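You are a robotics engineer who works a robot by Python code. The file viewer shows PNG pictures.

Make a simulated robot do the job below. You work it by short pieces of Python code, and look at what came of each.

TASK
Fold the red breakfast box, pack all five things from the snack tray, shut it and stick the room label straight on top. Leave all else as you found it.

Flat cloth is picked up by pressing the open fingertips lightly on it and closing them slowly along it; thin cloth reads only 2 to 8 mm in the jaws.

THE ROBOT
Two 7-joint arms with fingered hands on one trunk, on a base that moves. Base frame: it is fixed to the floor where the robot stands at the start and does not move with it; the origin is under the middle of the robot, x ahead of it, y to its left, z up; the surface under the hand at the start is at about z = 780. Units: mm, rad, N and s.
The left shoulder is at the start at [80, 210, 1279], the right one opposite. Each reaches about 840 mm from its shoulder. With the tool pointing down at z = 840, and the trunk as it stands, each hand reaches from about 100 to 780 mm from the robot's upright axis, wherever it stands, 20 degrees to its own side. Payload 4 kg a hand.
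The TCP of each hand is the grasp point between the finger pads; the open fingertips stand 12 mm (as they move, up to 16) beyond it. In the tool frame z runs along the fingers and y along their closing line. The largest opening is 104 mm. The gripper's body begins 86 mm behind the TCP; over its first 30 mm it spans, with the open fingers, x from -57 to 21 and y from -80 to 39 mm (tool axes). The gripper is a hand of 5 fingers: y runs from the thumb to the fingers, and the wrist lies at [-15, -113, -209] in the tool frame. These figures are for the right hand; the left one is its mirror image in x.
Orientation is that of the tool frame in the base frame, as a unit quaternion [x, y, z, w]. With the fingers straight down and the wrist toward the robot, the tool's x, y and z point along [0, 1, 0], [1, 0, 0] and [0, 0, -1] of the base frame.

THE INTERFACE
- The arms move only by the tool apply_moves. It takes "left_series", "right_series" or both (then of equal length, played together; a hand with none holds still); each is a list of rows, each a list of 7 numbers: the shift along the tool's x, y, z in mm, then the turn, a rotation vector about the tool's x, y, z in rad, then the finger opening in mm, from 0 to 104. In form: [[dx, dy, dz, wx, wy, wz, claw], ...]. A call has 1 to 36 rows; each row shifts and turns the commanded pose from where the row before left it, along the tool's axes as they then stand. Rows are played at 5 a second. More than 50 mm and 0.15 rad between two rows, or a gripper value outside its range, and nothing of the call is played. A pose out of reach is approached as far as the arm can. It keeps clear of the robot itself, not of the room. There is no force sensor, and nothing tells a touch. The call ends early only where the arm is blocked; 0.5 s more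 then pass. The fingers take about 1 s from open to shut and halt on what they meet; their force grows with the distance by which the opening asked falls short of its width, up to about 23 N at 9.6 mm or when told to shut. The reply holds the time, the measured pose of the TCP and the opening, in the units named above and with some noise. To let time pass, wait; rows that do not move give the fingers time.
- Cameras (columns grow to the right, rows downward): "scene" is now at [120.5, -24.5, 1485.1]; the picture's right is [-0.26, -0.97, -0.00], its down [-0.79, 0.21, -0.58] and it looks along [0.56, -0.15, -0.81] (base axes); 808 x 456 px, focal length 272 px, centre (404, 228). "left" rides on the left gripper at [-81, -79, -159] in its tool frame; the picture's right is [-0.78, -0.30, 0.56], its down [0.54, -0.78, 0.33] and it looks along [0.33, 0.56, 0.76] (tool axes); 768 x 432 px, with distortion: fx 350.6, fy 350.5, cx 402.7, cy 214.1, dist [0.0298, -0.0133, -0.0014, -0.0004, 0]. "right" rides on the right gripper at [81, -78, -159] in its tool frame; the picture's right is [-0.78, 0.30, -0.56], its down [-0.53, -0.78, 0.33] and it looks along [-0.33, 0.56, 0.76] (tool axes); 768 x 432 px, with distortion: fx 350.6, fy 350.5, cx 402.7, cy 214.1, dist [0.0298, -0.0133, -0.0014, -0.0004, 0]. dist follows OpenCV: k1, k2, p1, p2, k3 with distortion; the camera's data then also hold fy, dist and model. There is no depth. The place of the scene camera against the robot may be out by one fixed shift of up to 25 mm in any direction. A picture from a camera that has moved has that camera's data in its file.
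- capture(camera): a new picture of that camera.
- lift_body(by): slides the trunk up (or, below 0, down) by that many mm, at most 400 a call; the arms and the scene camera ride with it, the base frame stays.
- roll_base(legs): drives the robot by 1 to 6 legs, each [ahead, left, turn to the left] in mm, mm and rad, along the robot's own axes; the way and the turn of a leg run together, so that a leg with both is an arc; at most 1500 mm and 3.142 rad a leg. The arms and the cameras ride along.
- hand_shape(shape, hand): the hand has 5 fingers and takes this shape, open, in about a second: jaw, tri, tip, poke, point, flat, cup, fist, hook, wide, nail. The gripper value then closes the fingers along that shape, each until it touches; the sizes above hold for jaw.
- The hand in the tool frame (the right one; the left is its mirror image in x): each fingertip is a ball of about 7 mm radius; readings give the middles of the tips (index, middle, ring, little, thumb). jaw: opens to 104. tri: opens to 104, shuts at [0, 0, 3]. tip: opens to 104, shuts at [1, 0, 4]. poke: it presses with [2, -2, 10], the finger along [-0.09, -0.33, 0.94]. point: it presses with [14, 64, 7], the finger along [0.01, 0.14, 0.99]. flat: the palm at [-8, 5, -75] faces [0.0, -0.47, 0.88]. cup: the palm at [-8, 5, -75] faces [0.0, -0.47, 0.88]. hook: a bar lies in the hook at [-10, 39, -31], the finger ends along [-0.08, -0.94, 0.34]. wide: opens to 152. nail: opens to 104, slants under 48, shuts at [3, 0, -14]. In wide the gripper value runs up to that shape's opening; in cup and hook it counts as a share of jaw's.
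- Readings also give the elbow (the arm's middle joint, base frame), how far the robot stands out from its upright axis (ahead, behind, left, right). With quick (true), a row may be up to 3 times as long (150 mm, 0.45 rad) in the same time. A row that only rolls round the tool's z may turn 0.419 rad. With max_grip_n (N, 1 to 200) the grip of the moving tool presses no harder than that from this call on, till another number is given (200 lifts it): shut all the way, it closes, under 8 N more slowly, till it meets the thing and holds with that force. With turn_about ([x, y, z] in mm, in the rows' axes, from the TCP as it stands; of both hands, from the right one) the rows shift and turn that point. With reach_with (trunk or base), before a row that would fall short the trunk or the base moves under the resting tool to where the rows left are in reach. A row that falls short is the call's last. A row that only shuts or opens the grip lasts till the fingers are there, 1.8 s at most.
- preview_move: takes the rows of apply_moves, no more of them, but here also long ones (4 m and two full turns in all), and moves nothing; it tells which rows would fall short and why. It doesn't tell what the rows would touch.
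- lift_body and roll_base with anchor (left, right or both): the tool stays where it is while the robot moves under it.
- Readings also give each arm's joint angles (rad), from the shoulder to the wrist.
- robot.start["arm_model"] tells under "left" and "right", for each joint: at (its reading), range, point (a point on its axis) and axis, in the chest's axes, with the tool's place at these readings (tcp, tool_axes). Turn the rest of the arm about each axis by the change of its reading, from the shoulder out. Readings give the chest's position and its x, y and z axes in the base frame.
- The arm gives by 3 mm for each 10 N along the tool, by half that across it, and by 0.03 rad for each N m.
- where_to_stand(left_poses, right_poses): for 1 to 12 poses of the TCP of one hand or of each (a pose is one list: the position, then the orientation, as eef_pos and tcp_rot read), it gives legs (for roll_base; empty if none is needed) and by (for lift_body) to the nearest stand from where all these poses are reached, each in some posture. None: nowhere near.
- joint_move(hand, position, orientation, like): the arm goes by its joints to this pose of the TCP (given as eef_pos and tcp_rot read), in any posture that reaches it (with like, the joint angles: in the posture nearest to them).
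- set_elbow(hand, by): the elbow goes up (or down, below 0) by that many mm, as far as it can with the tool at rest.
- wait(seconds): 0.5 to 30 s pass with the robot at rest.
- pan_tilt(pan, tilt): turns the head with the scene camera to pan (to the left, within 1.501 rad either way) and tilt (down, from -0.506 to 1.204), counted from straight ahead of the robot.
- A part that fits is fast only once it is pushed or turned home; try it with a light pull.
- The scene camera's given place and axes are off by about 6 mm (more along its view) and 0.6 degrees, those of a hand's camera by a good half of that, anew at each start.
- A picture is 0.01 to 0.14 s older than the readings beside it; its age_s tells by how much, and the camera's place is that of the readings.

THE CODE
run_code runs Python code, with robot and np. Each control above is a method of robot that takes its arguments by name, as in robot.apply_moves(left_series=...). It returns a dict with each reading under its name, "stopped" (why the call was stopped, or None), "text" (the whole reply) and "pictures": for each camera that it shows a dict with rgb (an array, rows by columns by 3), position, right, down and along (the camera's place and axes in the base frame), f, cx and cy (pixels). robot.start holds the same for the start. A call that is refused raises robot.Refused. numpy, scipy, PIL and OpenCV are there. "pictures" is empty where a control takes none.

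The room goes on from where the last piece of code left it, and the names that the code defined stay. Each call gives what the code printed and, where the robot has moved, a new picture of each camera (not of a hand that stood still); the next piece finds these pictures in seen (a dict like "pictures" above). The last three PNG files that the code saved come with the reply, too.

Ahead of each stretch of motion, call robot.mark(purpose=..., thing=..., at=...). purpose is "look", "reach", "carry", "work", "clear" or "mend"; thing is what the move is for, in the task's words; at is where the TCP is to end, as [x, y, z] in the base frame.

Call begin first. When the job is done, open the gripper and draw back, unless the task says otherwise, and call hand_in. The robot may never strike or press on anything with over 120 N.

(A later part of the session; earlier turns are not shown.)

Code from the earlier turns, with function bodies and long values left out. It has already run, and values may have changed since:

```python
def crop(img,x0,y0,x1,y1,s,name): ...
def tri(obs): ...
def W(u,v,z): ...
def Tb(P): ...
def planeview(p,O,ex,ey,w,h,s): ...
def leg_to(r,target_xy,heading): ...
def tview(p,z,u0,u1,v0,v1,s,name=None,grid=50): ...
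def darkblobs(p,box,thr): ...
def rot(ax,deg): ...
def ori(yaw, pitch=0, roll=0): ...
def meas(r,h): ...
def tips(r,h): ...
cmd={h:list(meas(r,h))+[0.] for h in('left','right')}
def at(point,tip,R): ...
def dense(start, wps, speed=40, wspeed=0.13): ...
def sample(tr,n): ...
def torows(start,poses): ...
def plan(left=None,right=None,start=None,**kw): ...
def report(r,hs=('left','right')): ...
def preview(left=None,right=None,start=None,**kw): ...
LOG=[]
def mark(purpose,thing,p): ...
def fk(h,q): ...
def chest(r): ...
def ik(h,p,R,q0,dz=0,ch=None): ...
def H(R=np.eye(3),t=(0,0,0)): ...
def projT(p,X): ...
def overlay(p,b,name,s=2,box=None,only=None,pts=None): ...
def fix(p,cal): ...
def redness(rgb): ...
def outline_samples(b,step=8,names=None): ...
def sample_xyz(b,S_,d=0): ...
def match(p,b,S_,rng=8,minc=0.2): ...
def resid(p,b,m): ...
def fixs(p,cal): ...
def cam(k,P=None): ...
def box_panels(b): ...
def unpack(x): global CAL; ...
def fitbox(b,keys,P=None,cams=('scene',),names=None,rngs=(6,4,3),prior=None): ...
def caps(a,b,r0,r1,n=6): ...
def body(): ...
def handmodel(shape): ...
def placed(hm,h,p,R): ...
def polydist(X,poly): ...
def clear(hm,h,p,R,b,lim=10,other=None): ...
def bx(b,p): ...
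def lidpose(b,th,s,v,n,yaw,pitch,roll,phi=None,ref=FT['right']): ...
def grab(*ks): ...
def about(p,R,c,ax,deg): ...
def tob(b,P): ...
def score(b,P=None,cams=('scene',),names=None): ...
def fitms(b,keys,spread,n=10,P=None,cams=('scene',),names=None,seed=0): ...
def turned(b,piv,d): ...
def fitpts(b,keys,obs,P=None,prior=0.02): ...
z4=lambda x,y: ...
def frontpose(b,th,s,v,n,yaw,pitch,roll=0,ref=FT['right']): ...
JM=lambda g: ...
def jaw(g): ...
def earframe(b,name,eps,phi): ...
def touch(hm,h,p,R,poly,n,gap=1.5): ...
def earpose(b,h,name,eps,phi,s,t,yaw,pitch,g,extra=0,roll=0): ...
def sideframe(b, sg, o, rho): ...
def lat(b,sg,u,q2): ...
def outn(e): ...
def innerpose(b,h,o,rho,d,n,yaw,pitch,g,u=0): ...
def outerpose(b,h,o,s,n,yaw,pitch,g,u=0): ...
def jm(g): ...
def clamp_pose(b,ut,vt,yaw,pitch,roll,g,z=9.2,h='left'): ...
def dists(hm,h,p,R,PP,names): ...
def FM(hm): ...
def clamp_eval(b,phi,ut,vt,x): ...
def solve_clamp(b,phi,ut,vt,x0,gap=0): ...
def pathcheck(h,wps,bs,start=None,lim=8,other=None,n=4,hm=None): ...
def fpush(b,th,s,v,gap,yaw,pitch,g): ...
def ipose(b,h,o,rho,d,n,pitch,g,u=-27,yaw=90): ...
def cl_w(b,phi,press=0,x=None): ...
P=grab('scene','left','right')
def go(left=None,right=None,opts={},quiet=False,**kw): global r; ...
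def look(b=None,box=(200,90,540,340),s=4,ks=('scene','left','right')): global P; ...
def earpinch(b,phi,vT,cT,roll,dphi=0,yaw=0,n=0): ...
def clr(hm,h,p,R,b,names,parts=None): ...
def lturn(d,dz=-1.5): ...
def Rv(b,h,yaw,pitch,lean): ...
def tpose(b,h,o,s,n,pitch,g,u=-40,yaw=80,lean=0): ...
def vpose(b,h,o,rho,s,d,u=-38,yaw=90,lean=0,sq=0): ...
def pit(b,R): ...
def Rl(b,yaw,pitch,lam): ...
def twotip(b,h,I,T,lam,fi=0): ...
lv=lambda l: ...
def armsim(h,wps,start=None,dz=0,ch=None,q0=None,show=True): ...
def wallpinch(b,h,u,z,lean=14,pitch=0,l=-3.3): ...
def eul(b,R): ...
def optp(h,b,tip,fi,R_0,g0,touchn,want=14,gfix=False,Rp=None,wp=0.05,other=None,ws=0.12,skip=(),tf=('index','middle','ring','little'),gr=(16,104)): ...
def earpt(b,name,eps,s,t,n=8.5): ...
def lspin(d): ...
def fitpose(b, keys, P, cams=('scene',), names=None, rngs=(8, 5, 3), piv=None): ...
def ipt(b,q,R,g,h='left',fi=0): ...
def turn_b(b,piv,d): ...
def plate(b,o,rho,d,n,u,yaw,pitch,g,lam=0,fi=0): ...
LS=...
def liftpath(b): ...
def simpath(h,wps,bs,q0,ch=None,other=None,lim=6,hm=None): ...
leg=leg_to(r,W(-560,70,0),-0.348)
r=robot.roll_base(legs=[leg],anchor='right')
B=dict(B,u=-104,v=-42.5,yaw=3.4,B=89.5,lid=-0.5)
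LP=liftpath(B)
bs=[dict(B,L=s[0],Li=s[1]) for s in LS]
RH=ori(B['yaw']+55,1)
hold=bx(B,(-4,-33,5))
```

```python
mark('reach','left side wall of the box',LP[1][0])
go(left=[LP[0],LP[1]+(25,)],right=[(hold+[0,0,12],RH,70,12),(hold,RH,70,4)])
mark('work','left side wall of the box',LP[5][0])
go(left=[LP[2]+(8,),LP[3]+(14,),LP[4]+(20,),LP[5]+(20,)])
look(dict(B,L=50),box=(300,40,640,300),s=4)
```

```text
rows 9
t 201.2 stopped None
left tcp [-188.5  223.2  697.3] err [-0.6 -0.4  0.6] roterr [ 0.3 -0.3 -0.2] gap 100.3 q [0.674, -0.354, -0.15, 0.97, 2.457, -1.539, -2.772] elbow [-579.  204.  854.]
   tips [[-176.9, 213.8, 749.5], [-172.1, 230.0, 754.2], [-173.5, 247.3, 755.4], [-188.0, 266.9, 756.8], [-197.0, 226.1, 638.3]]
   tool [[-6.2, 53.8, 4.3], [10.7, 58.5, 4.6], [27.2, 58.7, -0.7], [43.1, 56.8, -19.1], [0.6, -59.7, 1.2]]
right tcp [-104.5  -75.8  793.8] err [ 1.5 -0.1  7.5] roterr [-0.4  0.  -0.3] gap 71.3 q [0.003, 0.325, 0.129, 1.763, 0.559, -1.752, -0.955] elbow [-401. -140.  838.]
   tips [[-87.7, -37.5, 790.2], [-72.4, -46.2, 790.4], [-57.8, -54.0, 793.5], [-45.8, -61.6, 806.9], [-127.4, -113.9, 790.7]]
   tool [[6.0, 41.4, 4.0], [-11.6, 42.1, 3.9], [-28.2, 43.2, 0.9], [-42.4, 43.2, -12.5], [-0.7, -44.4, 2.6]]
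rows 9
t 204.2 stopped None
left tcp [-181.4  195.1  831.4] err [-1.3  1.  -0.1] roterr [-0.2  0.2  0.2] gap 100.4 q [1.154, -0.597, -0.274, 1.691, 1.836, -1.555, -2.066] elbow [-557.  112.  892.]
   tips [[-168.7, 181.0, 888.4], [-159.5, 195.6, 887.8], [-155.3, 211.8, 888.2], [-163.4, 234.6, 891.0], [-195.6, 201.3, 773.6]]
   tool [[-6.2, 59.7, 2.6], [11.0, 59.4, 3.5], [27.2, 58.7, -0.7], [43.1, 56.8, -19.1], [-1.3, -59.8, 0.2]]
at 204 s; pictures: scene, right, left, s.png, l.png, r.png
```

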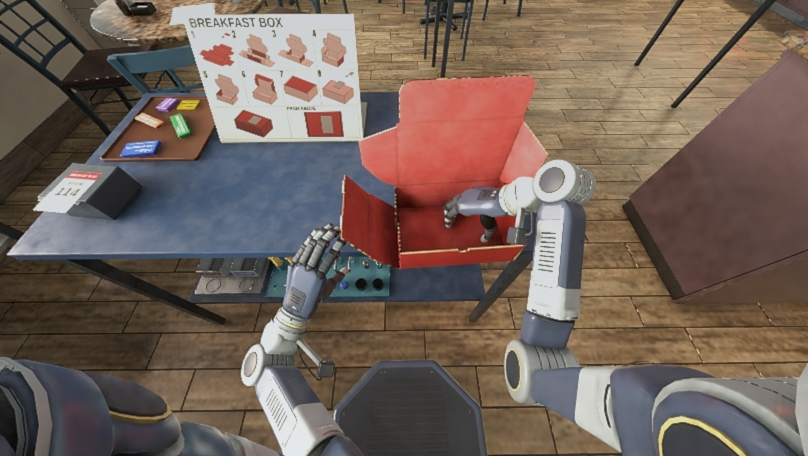

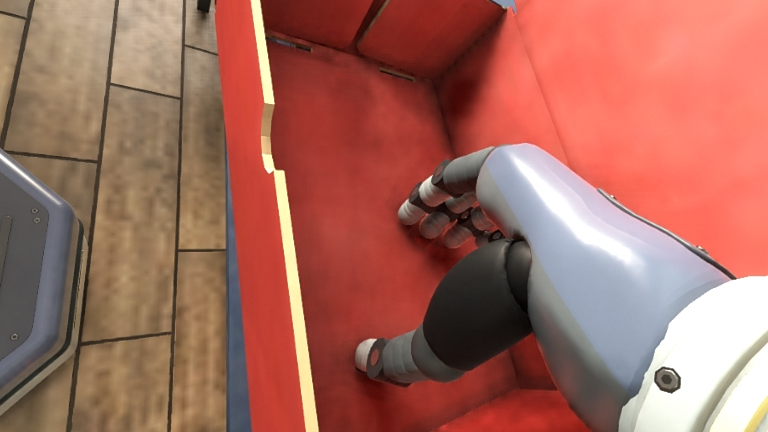

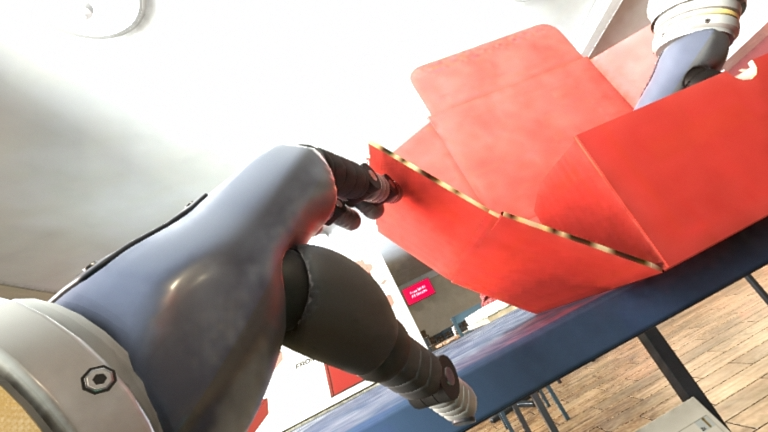

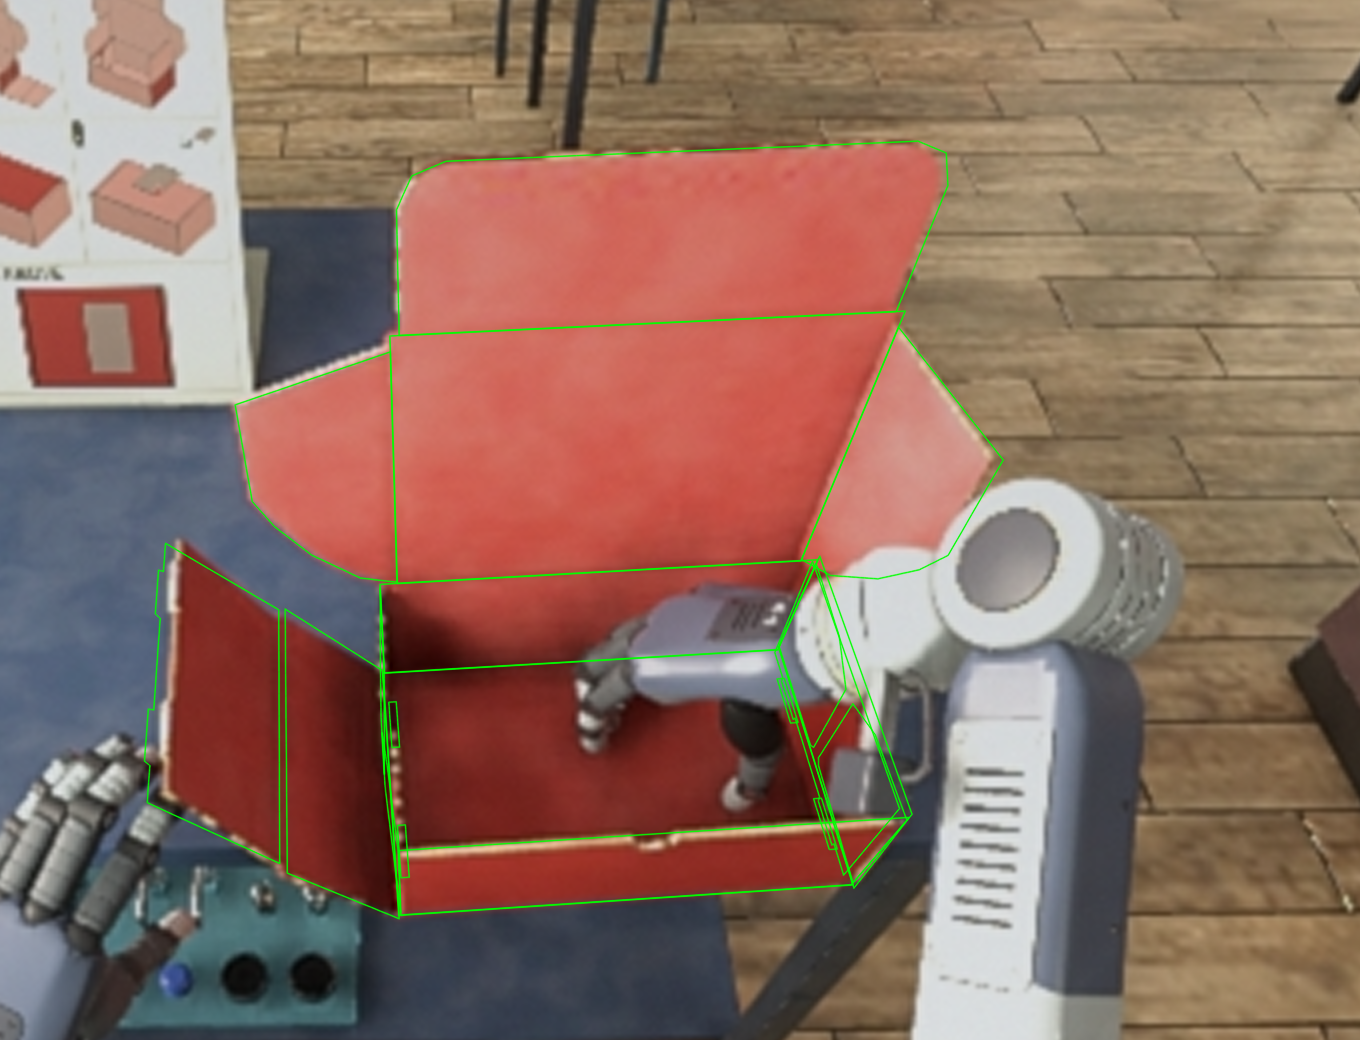

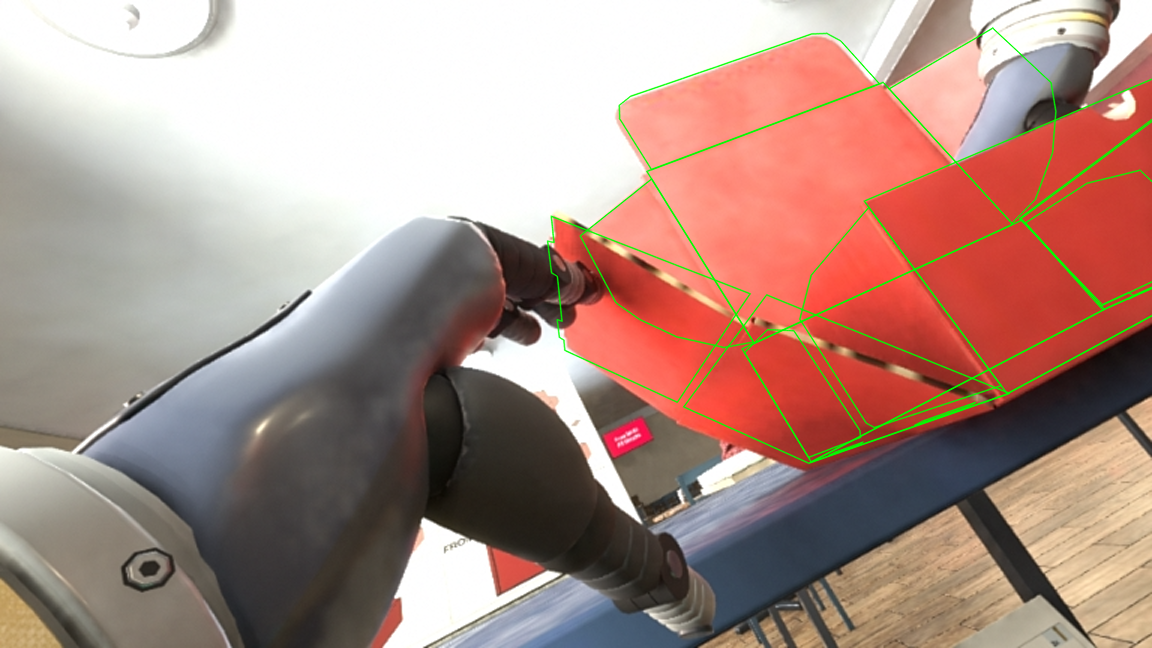

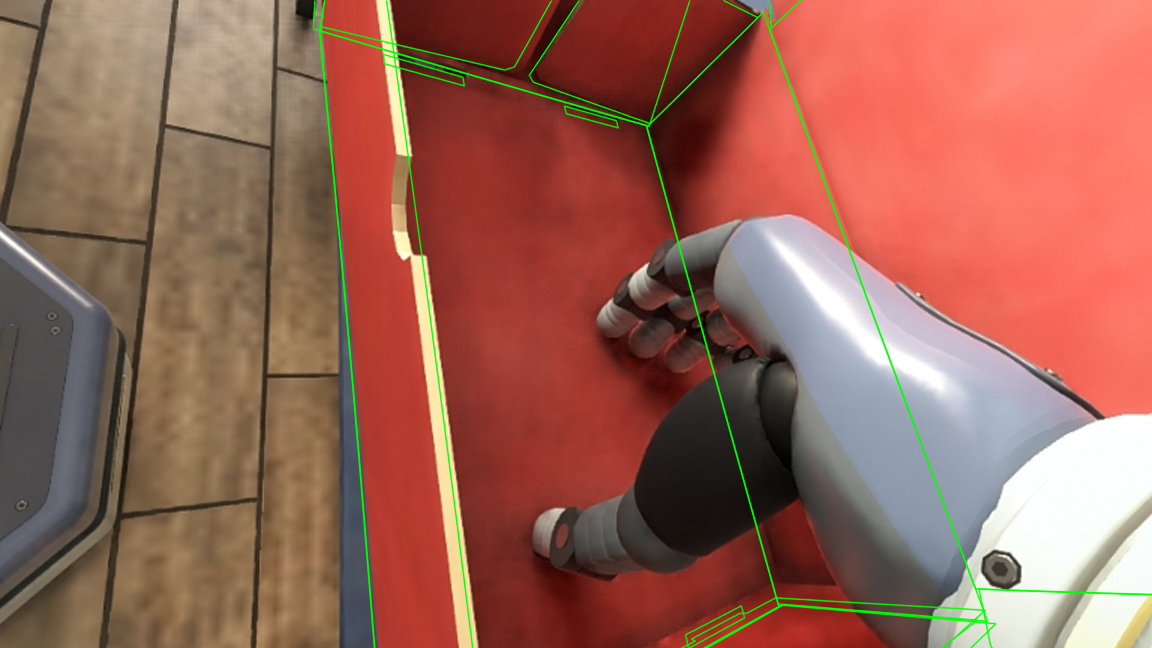

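```python
w=plate(B,73,0,60,9,-45,-50,67,104)
mark('work','left side wall of the box',w[0])
go(left=[w+(16,)])
look(dict(B,L=68,Li=12),box=(340,110,500,290),s=6,ks=('scene','left'))
```

```text
rows 4
t 205.5 stopped None
left tcp [-173.   153.7  868.7] err [-0.3 -0.5  1.3] roterr [ 0.2 -0.3  0.1] gap 95.2 q [1.117, -0.485, -0.431, 1.866, 1.623, -1.545, -1.737] elbow [-551.  141.  870.]
   tips [[-159.9, 130.3, 921.1], [-147.1, 141.9, 922.1], [-138.2, 156.1, 923.2], [-138.9, 179.8, 928.7], [-189.7, 169.8, 813.5]]
   tool [[-6.3, 58.4, 3.5], [11.0, 59.4, 3.5], [27.2, 58.7, -0.7], [43.1, 56.8, -19.1], [-1.3, -59.8, 0.2]]
at 206 s; pictures: scene, left, s.png, l.png
```

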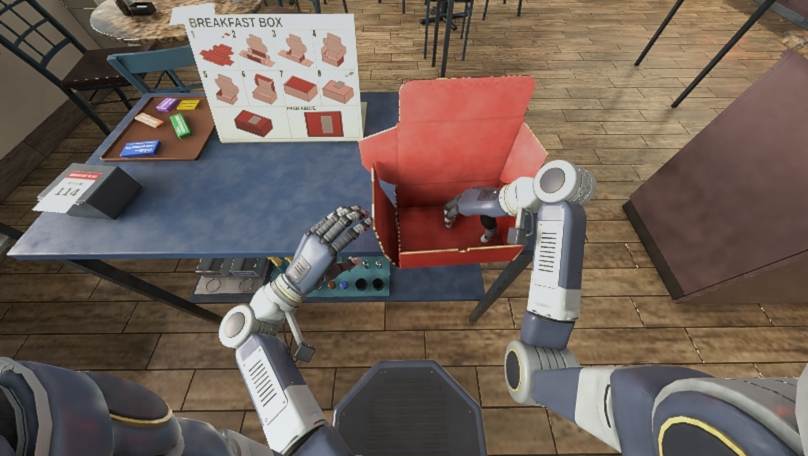

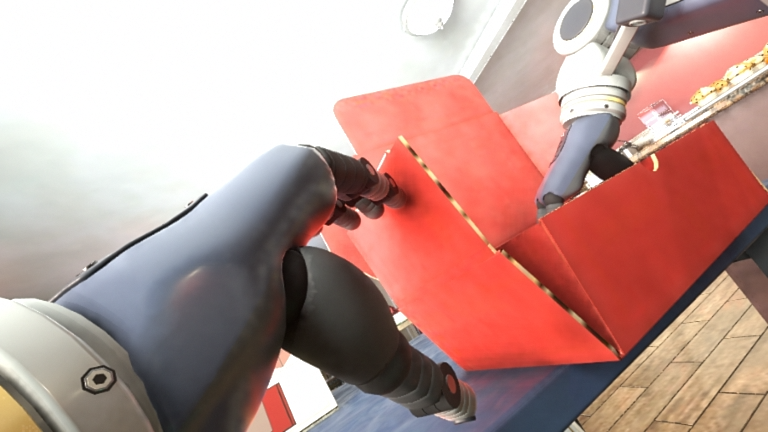

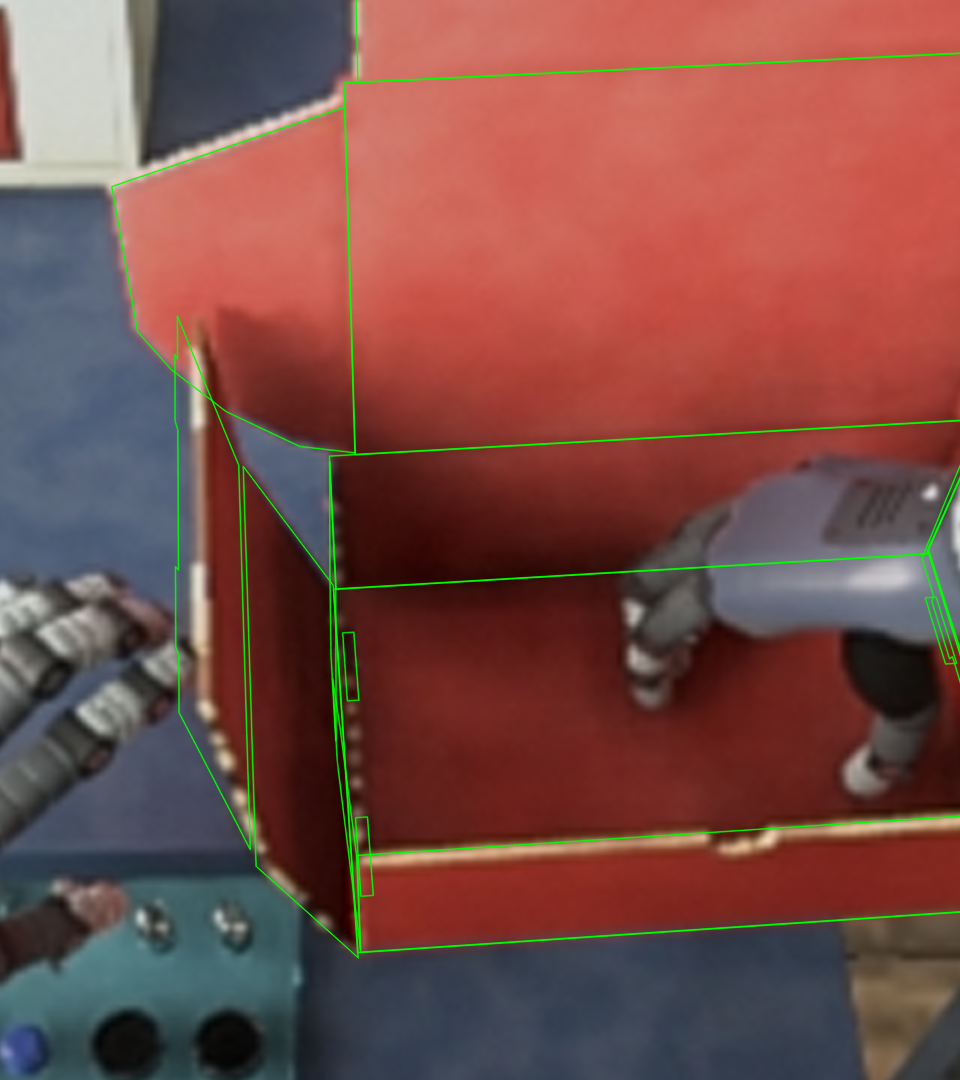

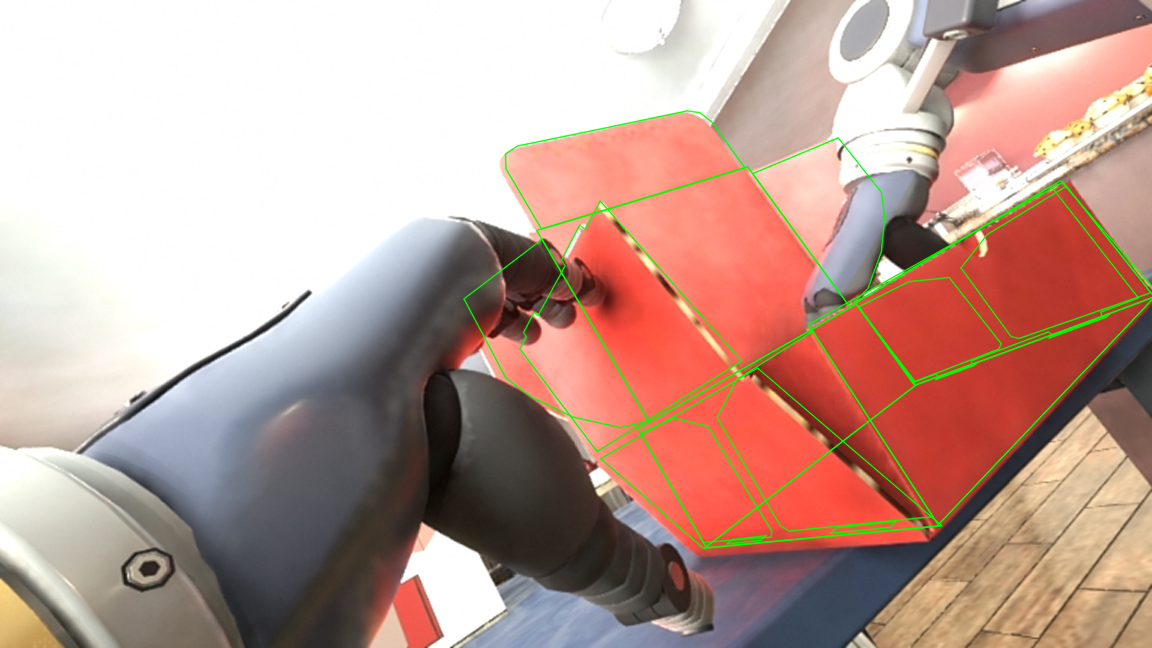

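```python
mark('work','left side wall of the box',LP[9][0])
go(left=[LP[7]+(16,),LP[8]+(14,),LP[9]+(12,)])
look(dict(B,L=90,Li=45),box=(340,110,560,290),s=5,ks=('scene','left'))
report(r,['right'])
```

```text
rows 7
t 208.7 stopped None
left tcp [-141.5   74.8  876.7] err [-0.3 -0.2  0.9] roterr [-0.2 -0.  -0.2] gap 95.1 q [0.906, 0.054, -0.833, 1.737, 1.581, -1.33, -1.367] elbow [-489.  290.  827.]
   tips [[-138.0, 44.1, 906.6], [-121.7, 46.5, 914.0], [-105.8, 53.1, 919.6], [-96.8, 71.6, 925.3], [-147.5, 92.4, 840.0]]
   tool [[-5.7, 42.0, 7.1], [10.5, 49.5, 4.8], [27.7, 53.1, 0.2], [41.8, 48.9, -15.3], [-0.5, -40.6, 6.4]]
t 208.7 stopped None
right tcp [-105.5  -75.   793.8] err [0.6 0.7 7.5] roterr [-0.3  0.  -0.2] gap 68.7 q [0.003, 0.325, 0.129, 1.761, 0.564, -1.751, -0.958] elbow [-401. -142.  836.]
   tips [[-88.6, -36.0, 790.6], [-73.9, -45.3, 791.3], [-58.7, -53.1, 793.5], [-46.8, -60.7, 807.0], [-128.6, -112.1, 791.4]]
   tool [[6.2, 42.0, 3.7], [-11.2, 41.8, 3.1], [-28.2, 43.2, 0.9], [-42.4, 43.2, -12.5], [0.1, -43.8, 1.9]]
at 209 s; pictures: scene, left, s.png, l.png
```

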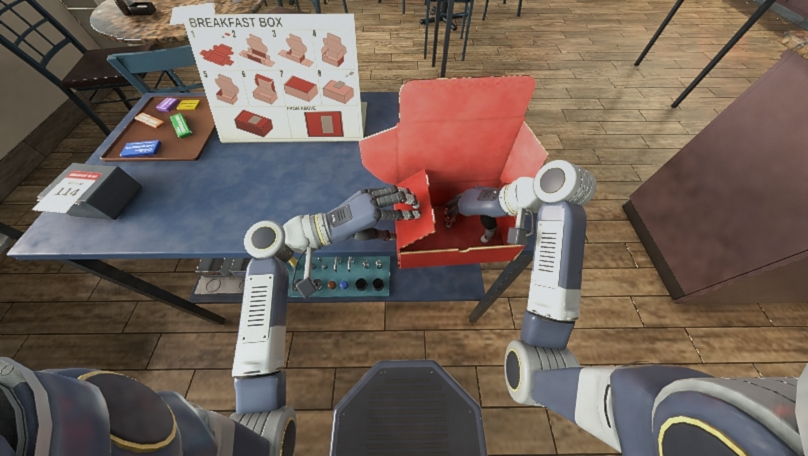

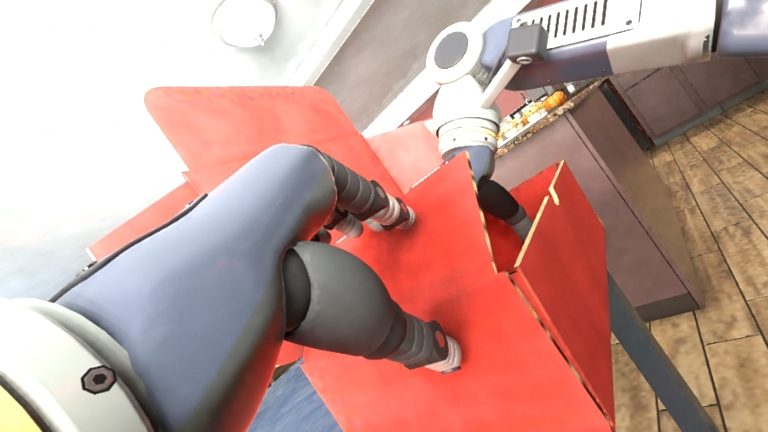

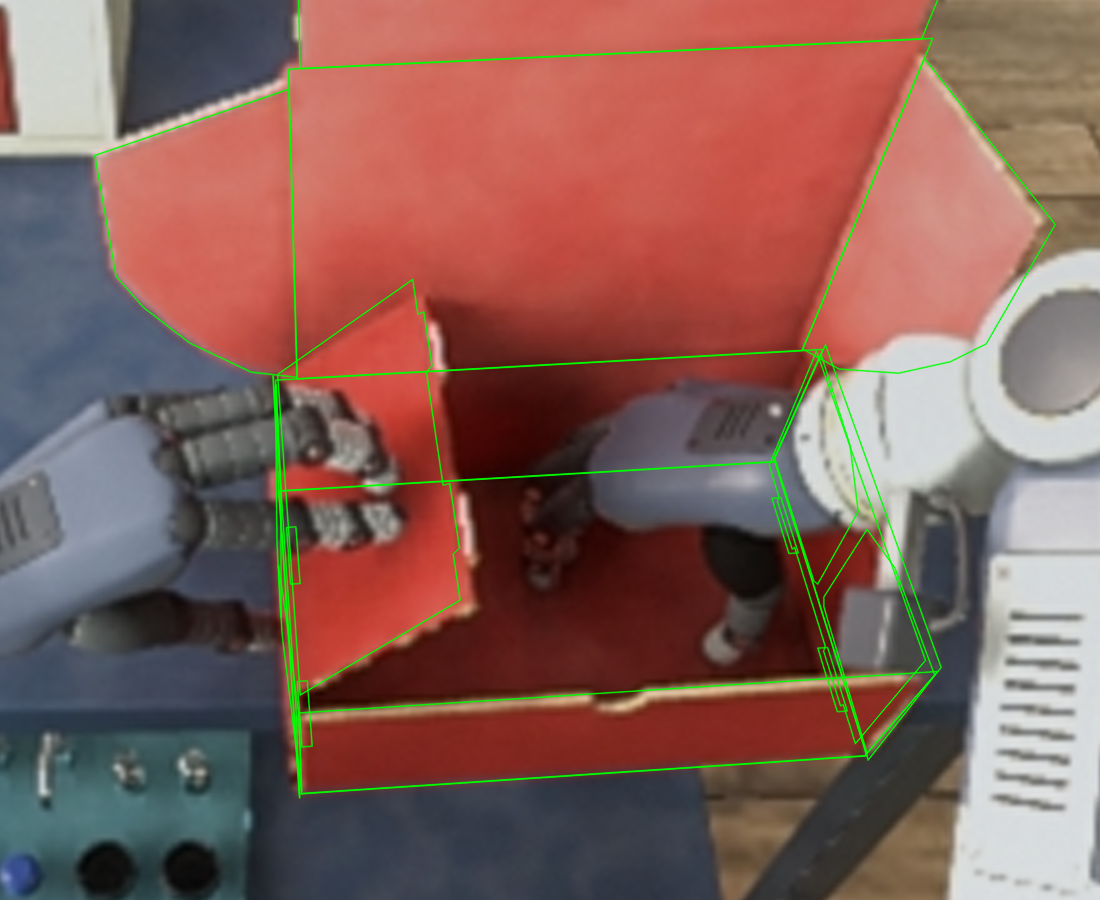

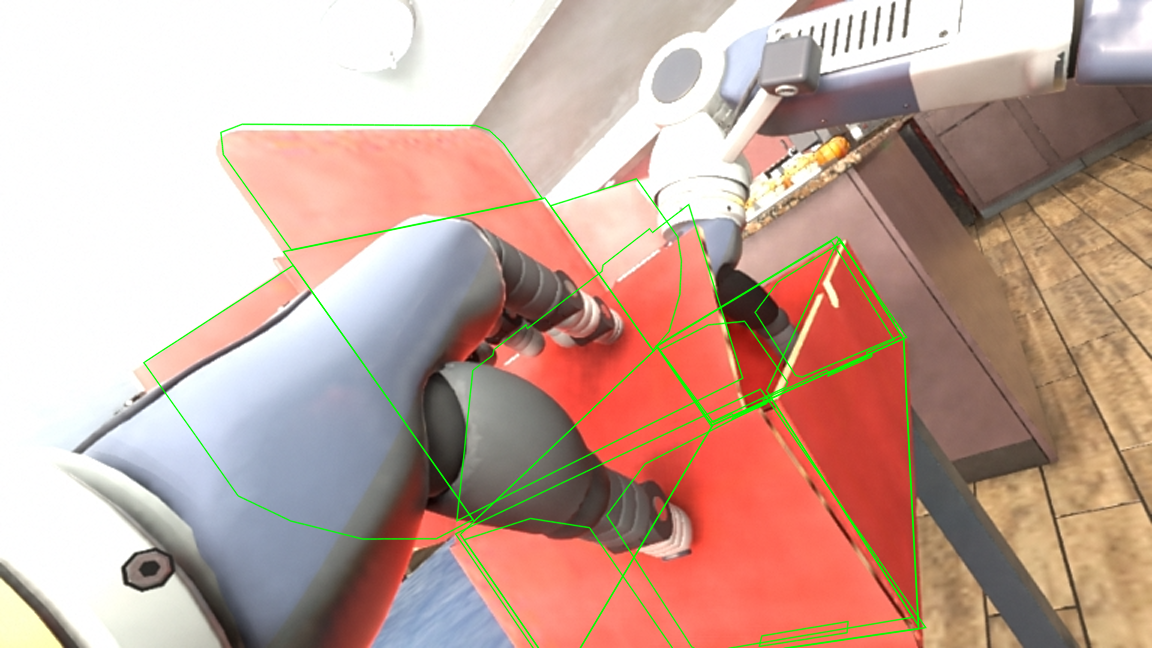

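```python
B=dict(B,v=-41.0)
VS=[(88,75,57,51,78,5),(88,95,55,51,81,10),(88,115,52,51,84,14),(89,135,49,50,87,17),(90,155,47,48,89,18),(90,168,46,45,90,18)]
VP=[vpose(B,'left',o,rho,s,d,u=-34,yaw=y,lean=l) for o,rho,s,d,y,l in VS];bs=[dict(B,L=s[0],Li=s[1]) for s in VS]
OTH=placed(jm(70),'right',*meas(r,'right'))
print(eul(B,cmd['left'][1]),cmd['left'][0].round())
simpath('left',VP,bs,r['left_joint angles'],None,OTH,lim=10) if 0 else None
for w,b in zip(VP,bs):
    print(w[0].round(),eul(B,w[1]),round(w[2]),clear(jm(w[2]),'left',w[0],w[1],b,10,OTH),[tob(B,w[0]+w[1]@(jaw(w[2])[i]*[-1,1,1])).round().tolist() for i in (0,1,4)],clear(jm(70),'right',*meas(r,'right'),b,20))
_=preview(left=VP)
```

```text
[-76.  54.   0.] [-141.   75.  876.]
[-141.   66.  868.] [-83.  45.   7.] 63 ['thumb/FL 1', 'thumb/L 0', 'index/Li 0'] [[-33.0, 79.0, 110.0], [-16.0, 82.0, 111.0], [-34.0, 136.0, 57.0]] ['middle/base 1', 'little/B 14', 'little/lid 20', 'middle/TABLE 3']
[-143.   63.  858.] [-87.  33.  12.] 58 ['thumb/FL 1', 'thumb/L 0', 'index/Li 0'] [[-37.0, 73.0, 93.0], [-20.0, 75.0, 95.0], [-34.0, 136.0, 55.0]] ['middle/base 1', 'little/B 14', 'little/lid 20', 'middle/TABLE 3']
[-145.   62.  848.] [-90.  22.  15.] 51 ['thumb/FL 1', 'thumb/L 0', 'index/Li 0'] [[-39.0, 73.0, 74.0], [-23.0, 75.0, 78.0], [-34.0, 136.0, 52.0]] ['middle/base 1', 'little/B 14', 'little/lid 20', 'middle/TABLE 3']
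[-145.   64.  838.] [-90.  11.  17.] 40 ['thumb/FL -0', 'thumb/L 0', 'index/Li 0'] [[-40.0, 80.0, 57.0], [-23.0, 81.0, 61.0], [-34.0, 135.0, 49.0]] ['middle/base 1', 'little/B 14', 'little/lid 20', 'middle/TABLE 3']
[-145.   69.  831.] [-89.   1.  18.] 27 ['thumb/FL -1', 'thumb/L 1', 'index/Li 1'] [[-39.0, 92.0, 45.0], [-23.0, 92.0, 50.0], [-34.0, 134.0, 47.0]] ['middle/base 1', 'little/B 14', 'little/lid 20', 'middle/TABLE 3']
[-146.   74.  829.] [-89.  -3.  18.] 17 ['thumb/FL -1', 'thumb/L 1', 'index/Li 1'] [[-39.0, 102.0, 42.0], [-23.0, 102.0, 47.0], [-34.0, 134.0, 46.0]] ['middle/base 1', 'little/B 14', 'little/lid 20', 'middle/TABLE 3']
8 every row is in reach
left fingertips at the last pose, as now bent (base frame): [[356.0, -538.0, 819.0], [368.0, -551.0, 826.0], [382.0, -557.0, 836.0], [390.0, -557.0, 855.0], [382.0, -462.0, 826.0]]
at 209 s; pictures: scene
```

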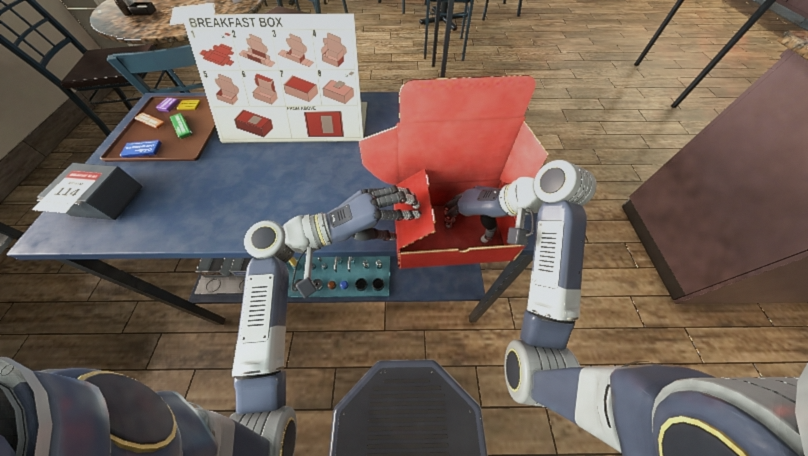

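```python
mark('work','left inner wall of the box',VP[3][0])
go(left=[w+(12,2) for w in VP[:4]])
look(dict(B,L=89,Li=135),box=(340,110,560,290),s=5)
report(r,['right'])
```

```text
rows 8
t 210.9 stopped None
left tcp [-146.4   63.8  840.1] err [-1.1 -0.4  2.1] roterr [ 0.  -0.2  0.3] gap 88.7 q [0.632, 0.374, -1.021, 1.957, 0.86, -1.37, -0.927] elbow [-408.  350.  842.]
   tips [[-146.6, 16.5, 842.7], [-131.4, 15.7, 849.7], [-116.9, 21.4, 857.2], [-106.8, 25.2, 875.1], [-146.9, 106.2, 827.5]]
   tool [[-4.8, 46.8, 5.3], [11.6, 49.8, 3.6], [28.2, 46.5, 0.1], [43.5, 46.8, -14.1], [0.6, -44.0, 4.6]]
t 210.9 stopped None
right tcp [-105.4  -74.9  793.8] err [0.6 0.8 7.5] roterr [-0.3  0.  -0.2] gap 68.7 q [0.003, 0.325, 0.129, 1.763, 0.564, -1.752, -0.958] elbow [-403. -140.  836.]
   tips [[-88.5, -35.9, 790.6], [-73.8, -45.2, 791.3], [-58.7, -53.0, 793.5], [-46.7, -60.6, 807.0], [-128.6, -112.0, 791.4]]
   tool [[6.2, 42.0, 3.7], [-11.2, 41.8, 3.1], [-28.2, 43.2, 0.9], [-42.4, 43.2, -12.5], [0.1, -43.8, 1.9]]
at 212 s; pictures: scene, left, s.png, l.png, r.png
```

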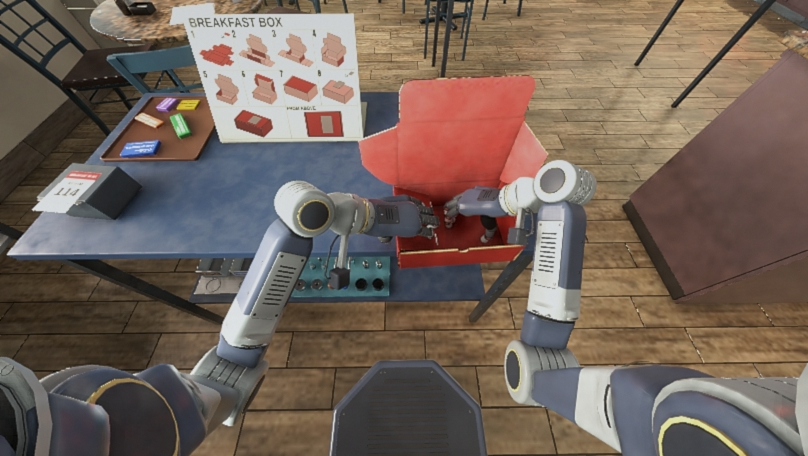

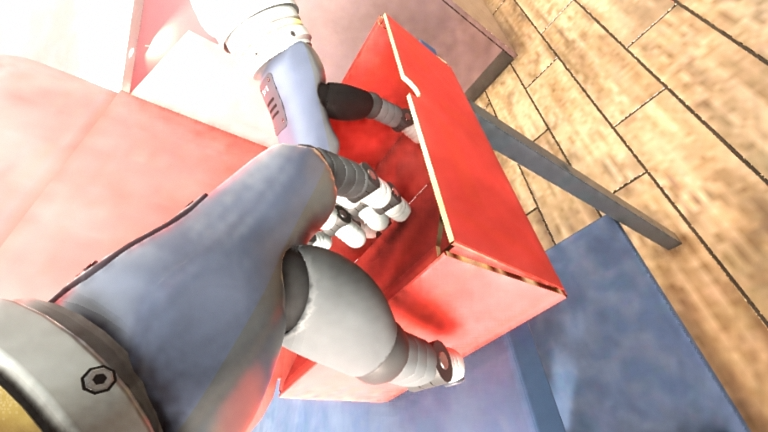

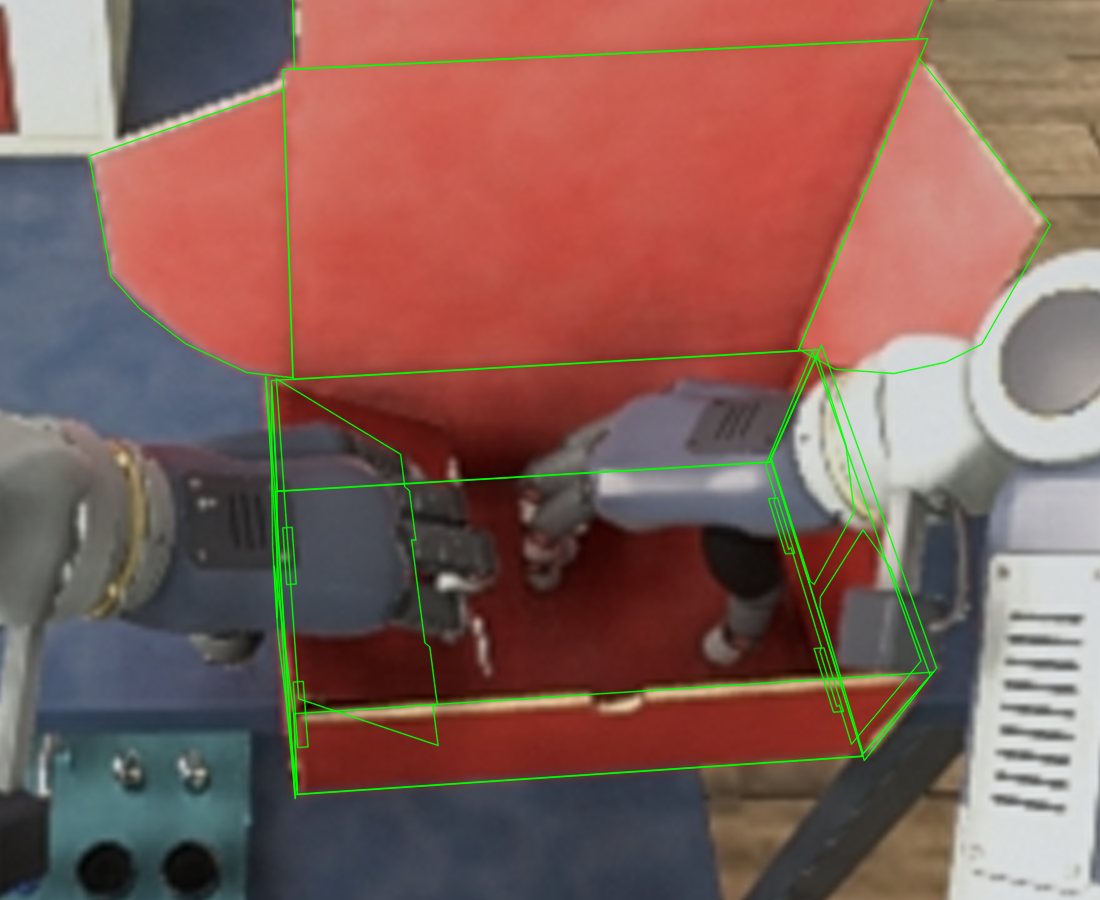

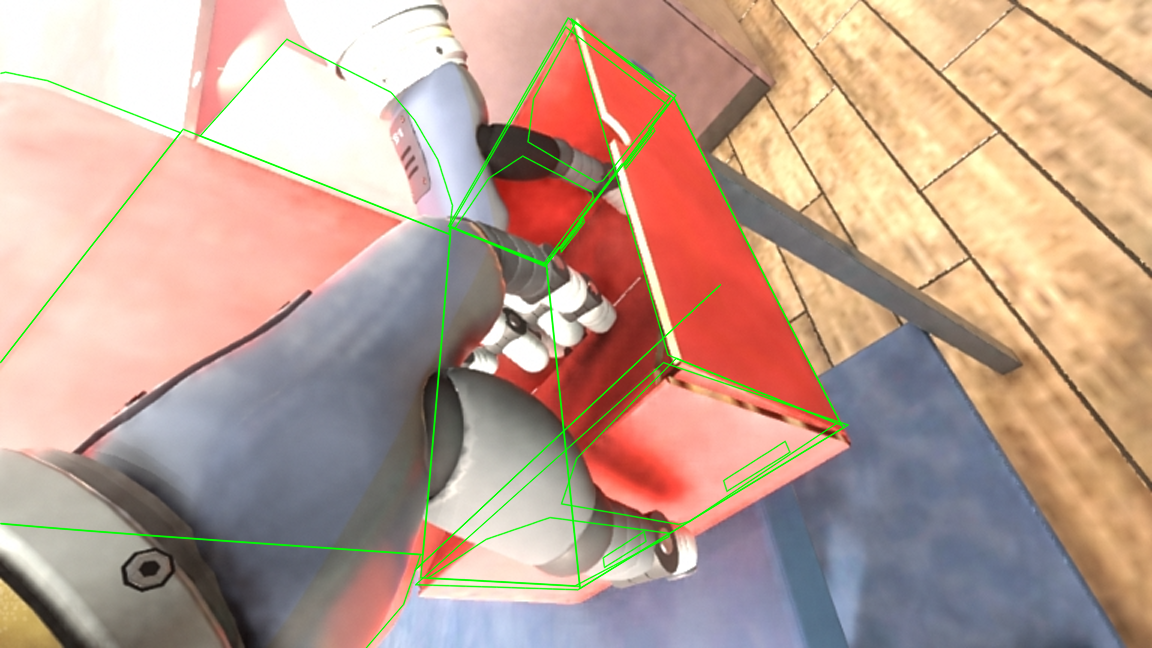

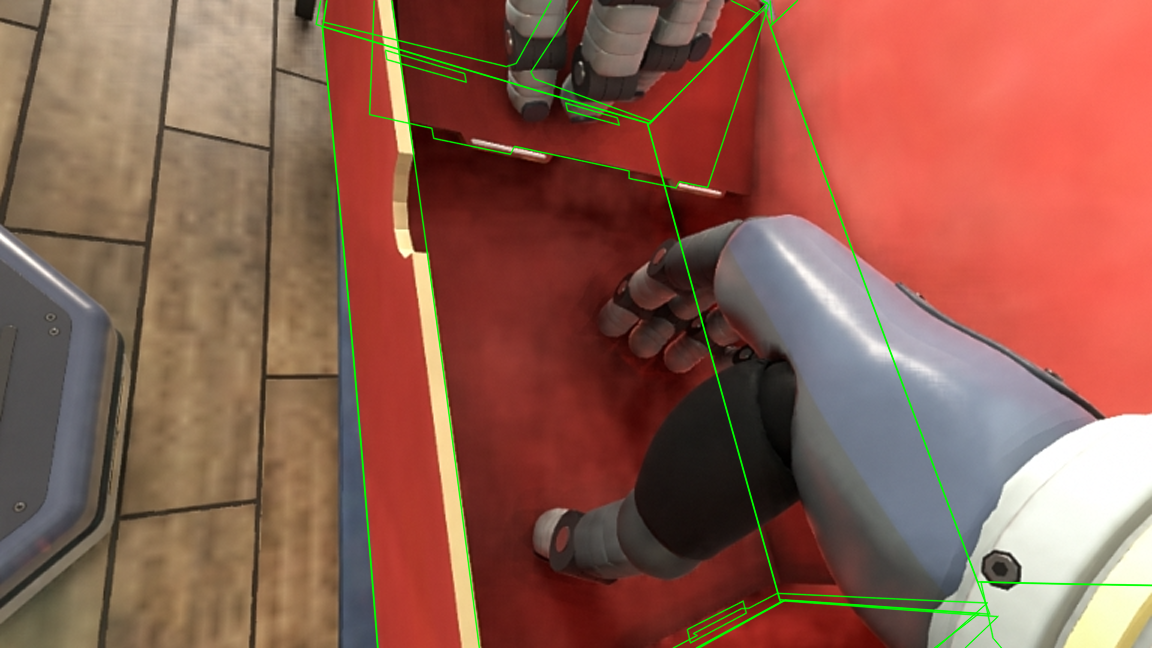

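```python
c=robot.capture(camera='left');print(c['text'][:600])
print(cmd['left'][2]); print([tob(B,t).round(1).tolist() for t in tips(r,'left')])
P=grab('scene','left','right')
Bf=fitbox(dict(B,L=88,Li=112),['L','Li','u','v'],P,('scene','right','left'),names=['Li','L'])
overlay(cam('right',P),Bf,'r.png',1.5);overlay(cam('left',P),Bf,'l.png',1.5)
```

```text
taken
40.38
[[-39.1, 59.9, 61.4], [-23.9, 58.2, 68.4], [-9.2, 63.1, 75.9], [1.2, 66.3, 93.8], [-34.1, 149.5, 46.2]]
{'L': 93.4, 'Li': 110.2, 'u': -106.9, 'v': -33.9} [(44, np.float64(1.69)), (9, np.float64(1.58)), (33, np.float64(1.03))]
at 215 s; pictures: r.png, l.png
```

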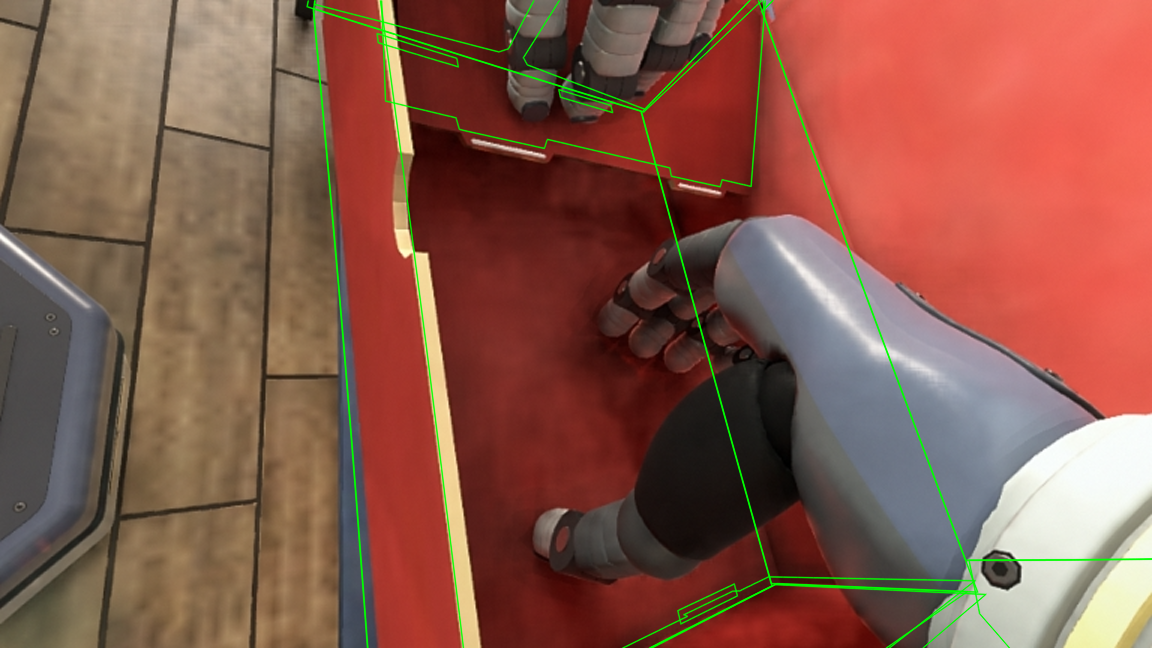

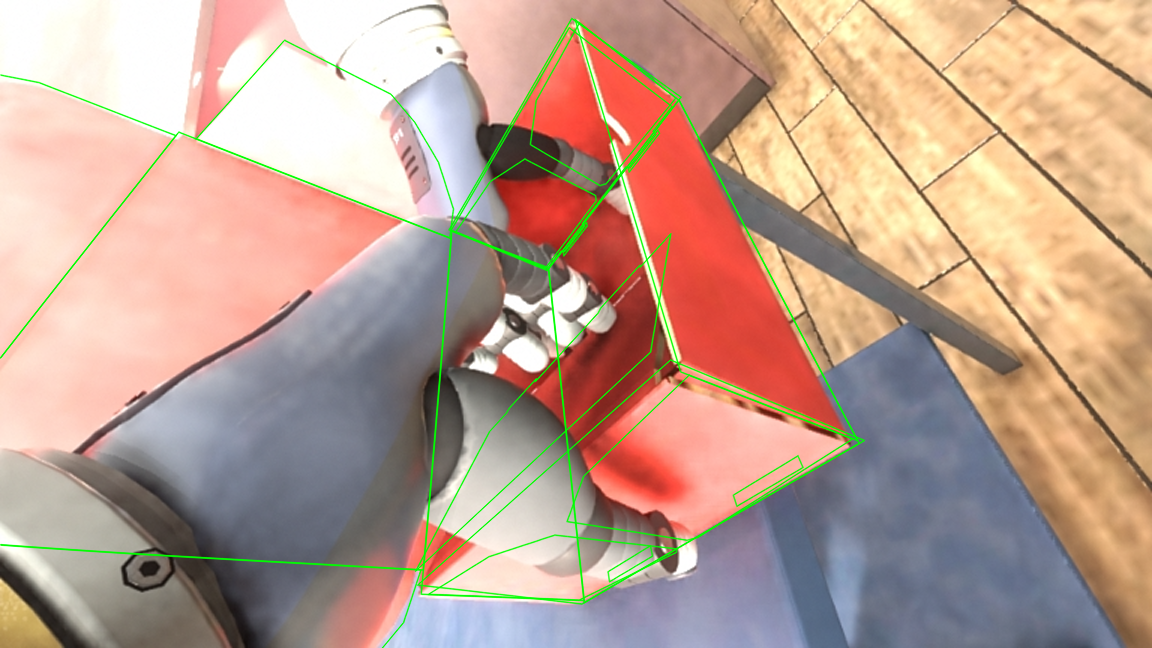

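```python
def ip(b,rho,d,u,pitch,g,lean=18,n=8.5,o=90):
    _,h2,_,e=sideframe(b,1,o,rho);R=Rv(b,'left',89,pitch,lean)
    return at(lat(b,1,u,h2+e*d+outn(e)*n),jaw(g)[0]*[-1,1,1],R),R,g
B=dict(B,v=-40.0)
AS=[(122,64,9,88),(135,62,5,88),(148,60,1,88),(160,58,-2,88)]
AP=[ip(B,rho,d,-38,pt,g) for rho,d,pt,g in AS]
print(cmd['left'][0].round())
for w,s in zip(AP,AS):
    b=dict(B,L=90,Li=s[0]);print(w[0].round(),eul(B,w[1]),clear(jm(w[2]),'left',w[0],w[1],b,12,OTH),[tob(B,w[0]+w[1]@(jaw(w[2])[i]*[-1,1,1])).round().tolist() for i in (0,1,4)])
```

```text
[-145.   64.  838.]
[-142.   71.  837.] [-92.   9.  18.] ['index/Li 0'] [[-38.0, 62.0, 59.0], [-22.0, 62.0, 64.0], [-29.0, 164.0, 46.0]]
[-144.   79.  829.] [-91.   5.  18.] ['index/Li 0'] [[-38.0, 70.0, 47.0], [-22.0, 71.0, 52.0], [-32.0, 173.0, 41.0]]
[-146.   90.  823.] [-89.   1.  18.] ['index/Li 0'] [[-38.0, 81.0, 38.0], [-22.0, 81.0, 43.0], [-34.0, 184.0, 39.0]]
[-147.  101.  820.] [-88.  -2.  18.] ['palm/L 9', 'index/Li 1'] [[-38.0, 92.0, 33.0], [-22.0, 92.0, 37.0], [-35.0, 195.0, 38.0]]
at 215 s; pictures: none, as the robot has not moved
```

```python
mark('work','left inner wall of the box',AP[3][0])
cmd_g=cmd['left'][2]
poses,rows,n=plan(left=[w+(8,) for w in AP],start={**cmd,'left':[cmd['left'][0],cmd['left'][1],88.]})
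r=robot.apply_moves(left_series=rows['left']);cmd['left']=list(poses['left'][-1]);LOG.append(r);report(r)
look(dict(B,L=90,Li=160),box=(340,110,560,290),s=5)
```

```text
t 216.4 stopped None
left tcp [-147.3   99.6  821.3] err [-0.2 -1.1  1.1] roterr [-0.4 -0.2 -0.2] gap 88.0 q [0.646, 0.429, -1.091, 1.976, 0.714, -1.492, -0.866] elbow [-393.  360.  852.]
   tips [[-147.9, 48.4, 814.6], [-131.2, 50.3, 820.1], [-117.0, 50.3, 828.2], [-107.9, 50.8, 848.4], [-150.6, 152.0, 819.0]]
   tool [[-6.3, 51.1, 3.9], [11.3, 50.5, 3.9], [27.3, 51.5, 0.6], [42.3, 51.3, -15.7], [-0.1, -52.4, 3.5]]
right tcp [-105.4  -75.1  793.8] err [0.6 0.6 7.5] roterr [-0.3  0.  -0.2] gap 68.2 q [0.003, 0.325, 0.129, 1.763, 0.564, -1.751, -0.958] elbow [-403. -143.  837.]
   tips [[-88.6, -36.1, 790.6], [-73.9, -45.4, 791.3], [-58.7, -53.2, 793.5], [-46.8, -60.8, 807.0], [-129.2, -111.6, 790.8]]
   tool [[6.2, 42.0, 3.7], [-11.2, 41.8, 3.1], [-28.2, 43.2, 0.9], [-42.4, 43.2, -12.5], [1.0, -43.6, 2.5]]
at 216 s; pictures: scene, left, s.png, l.png, r.png
```

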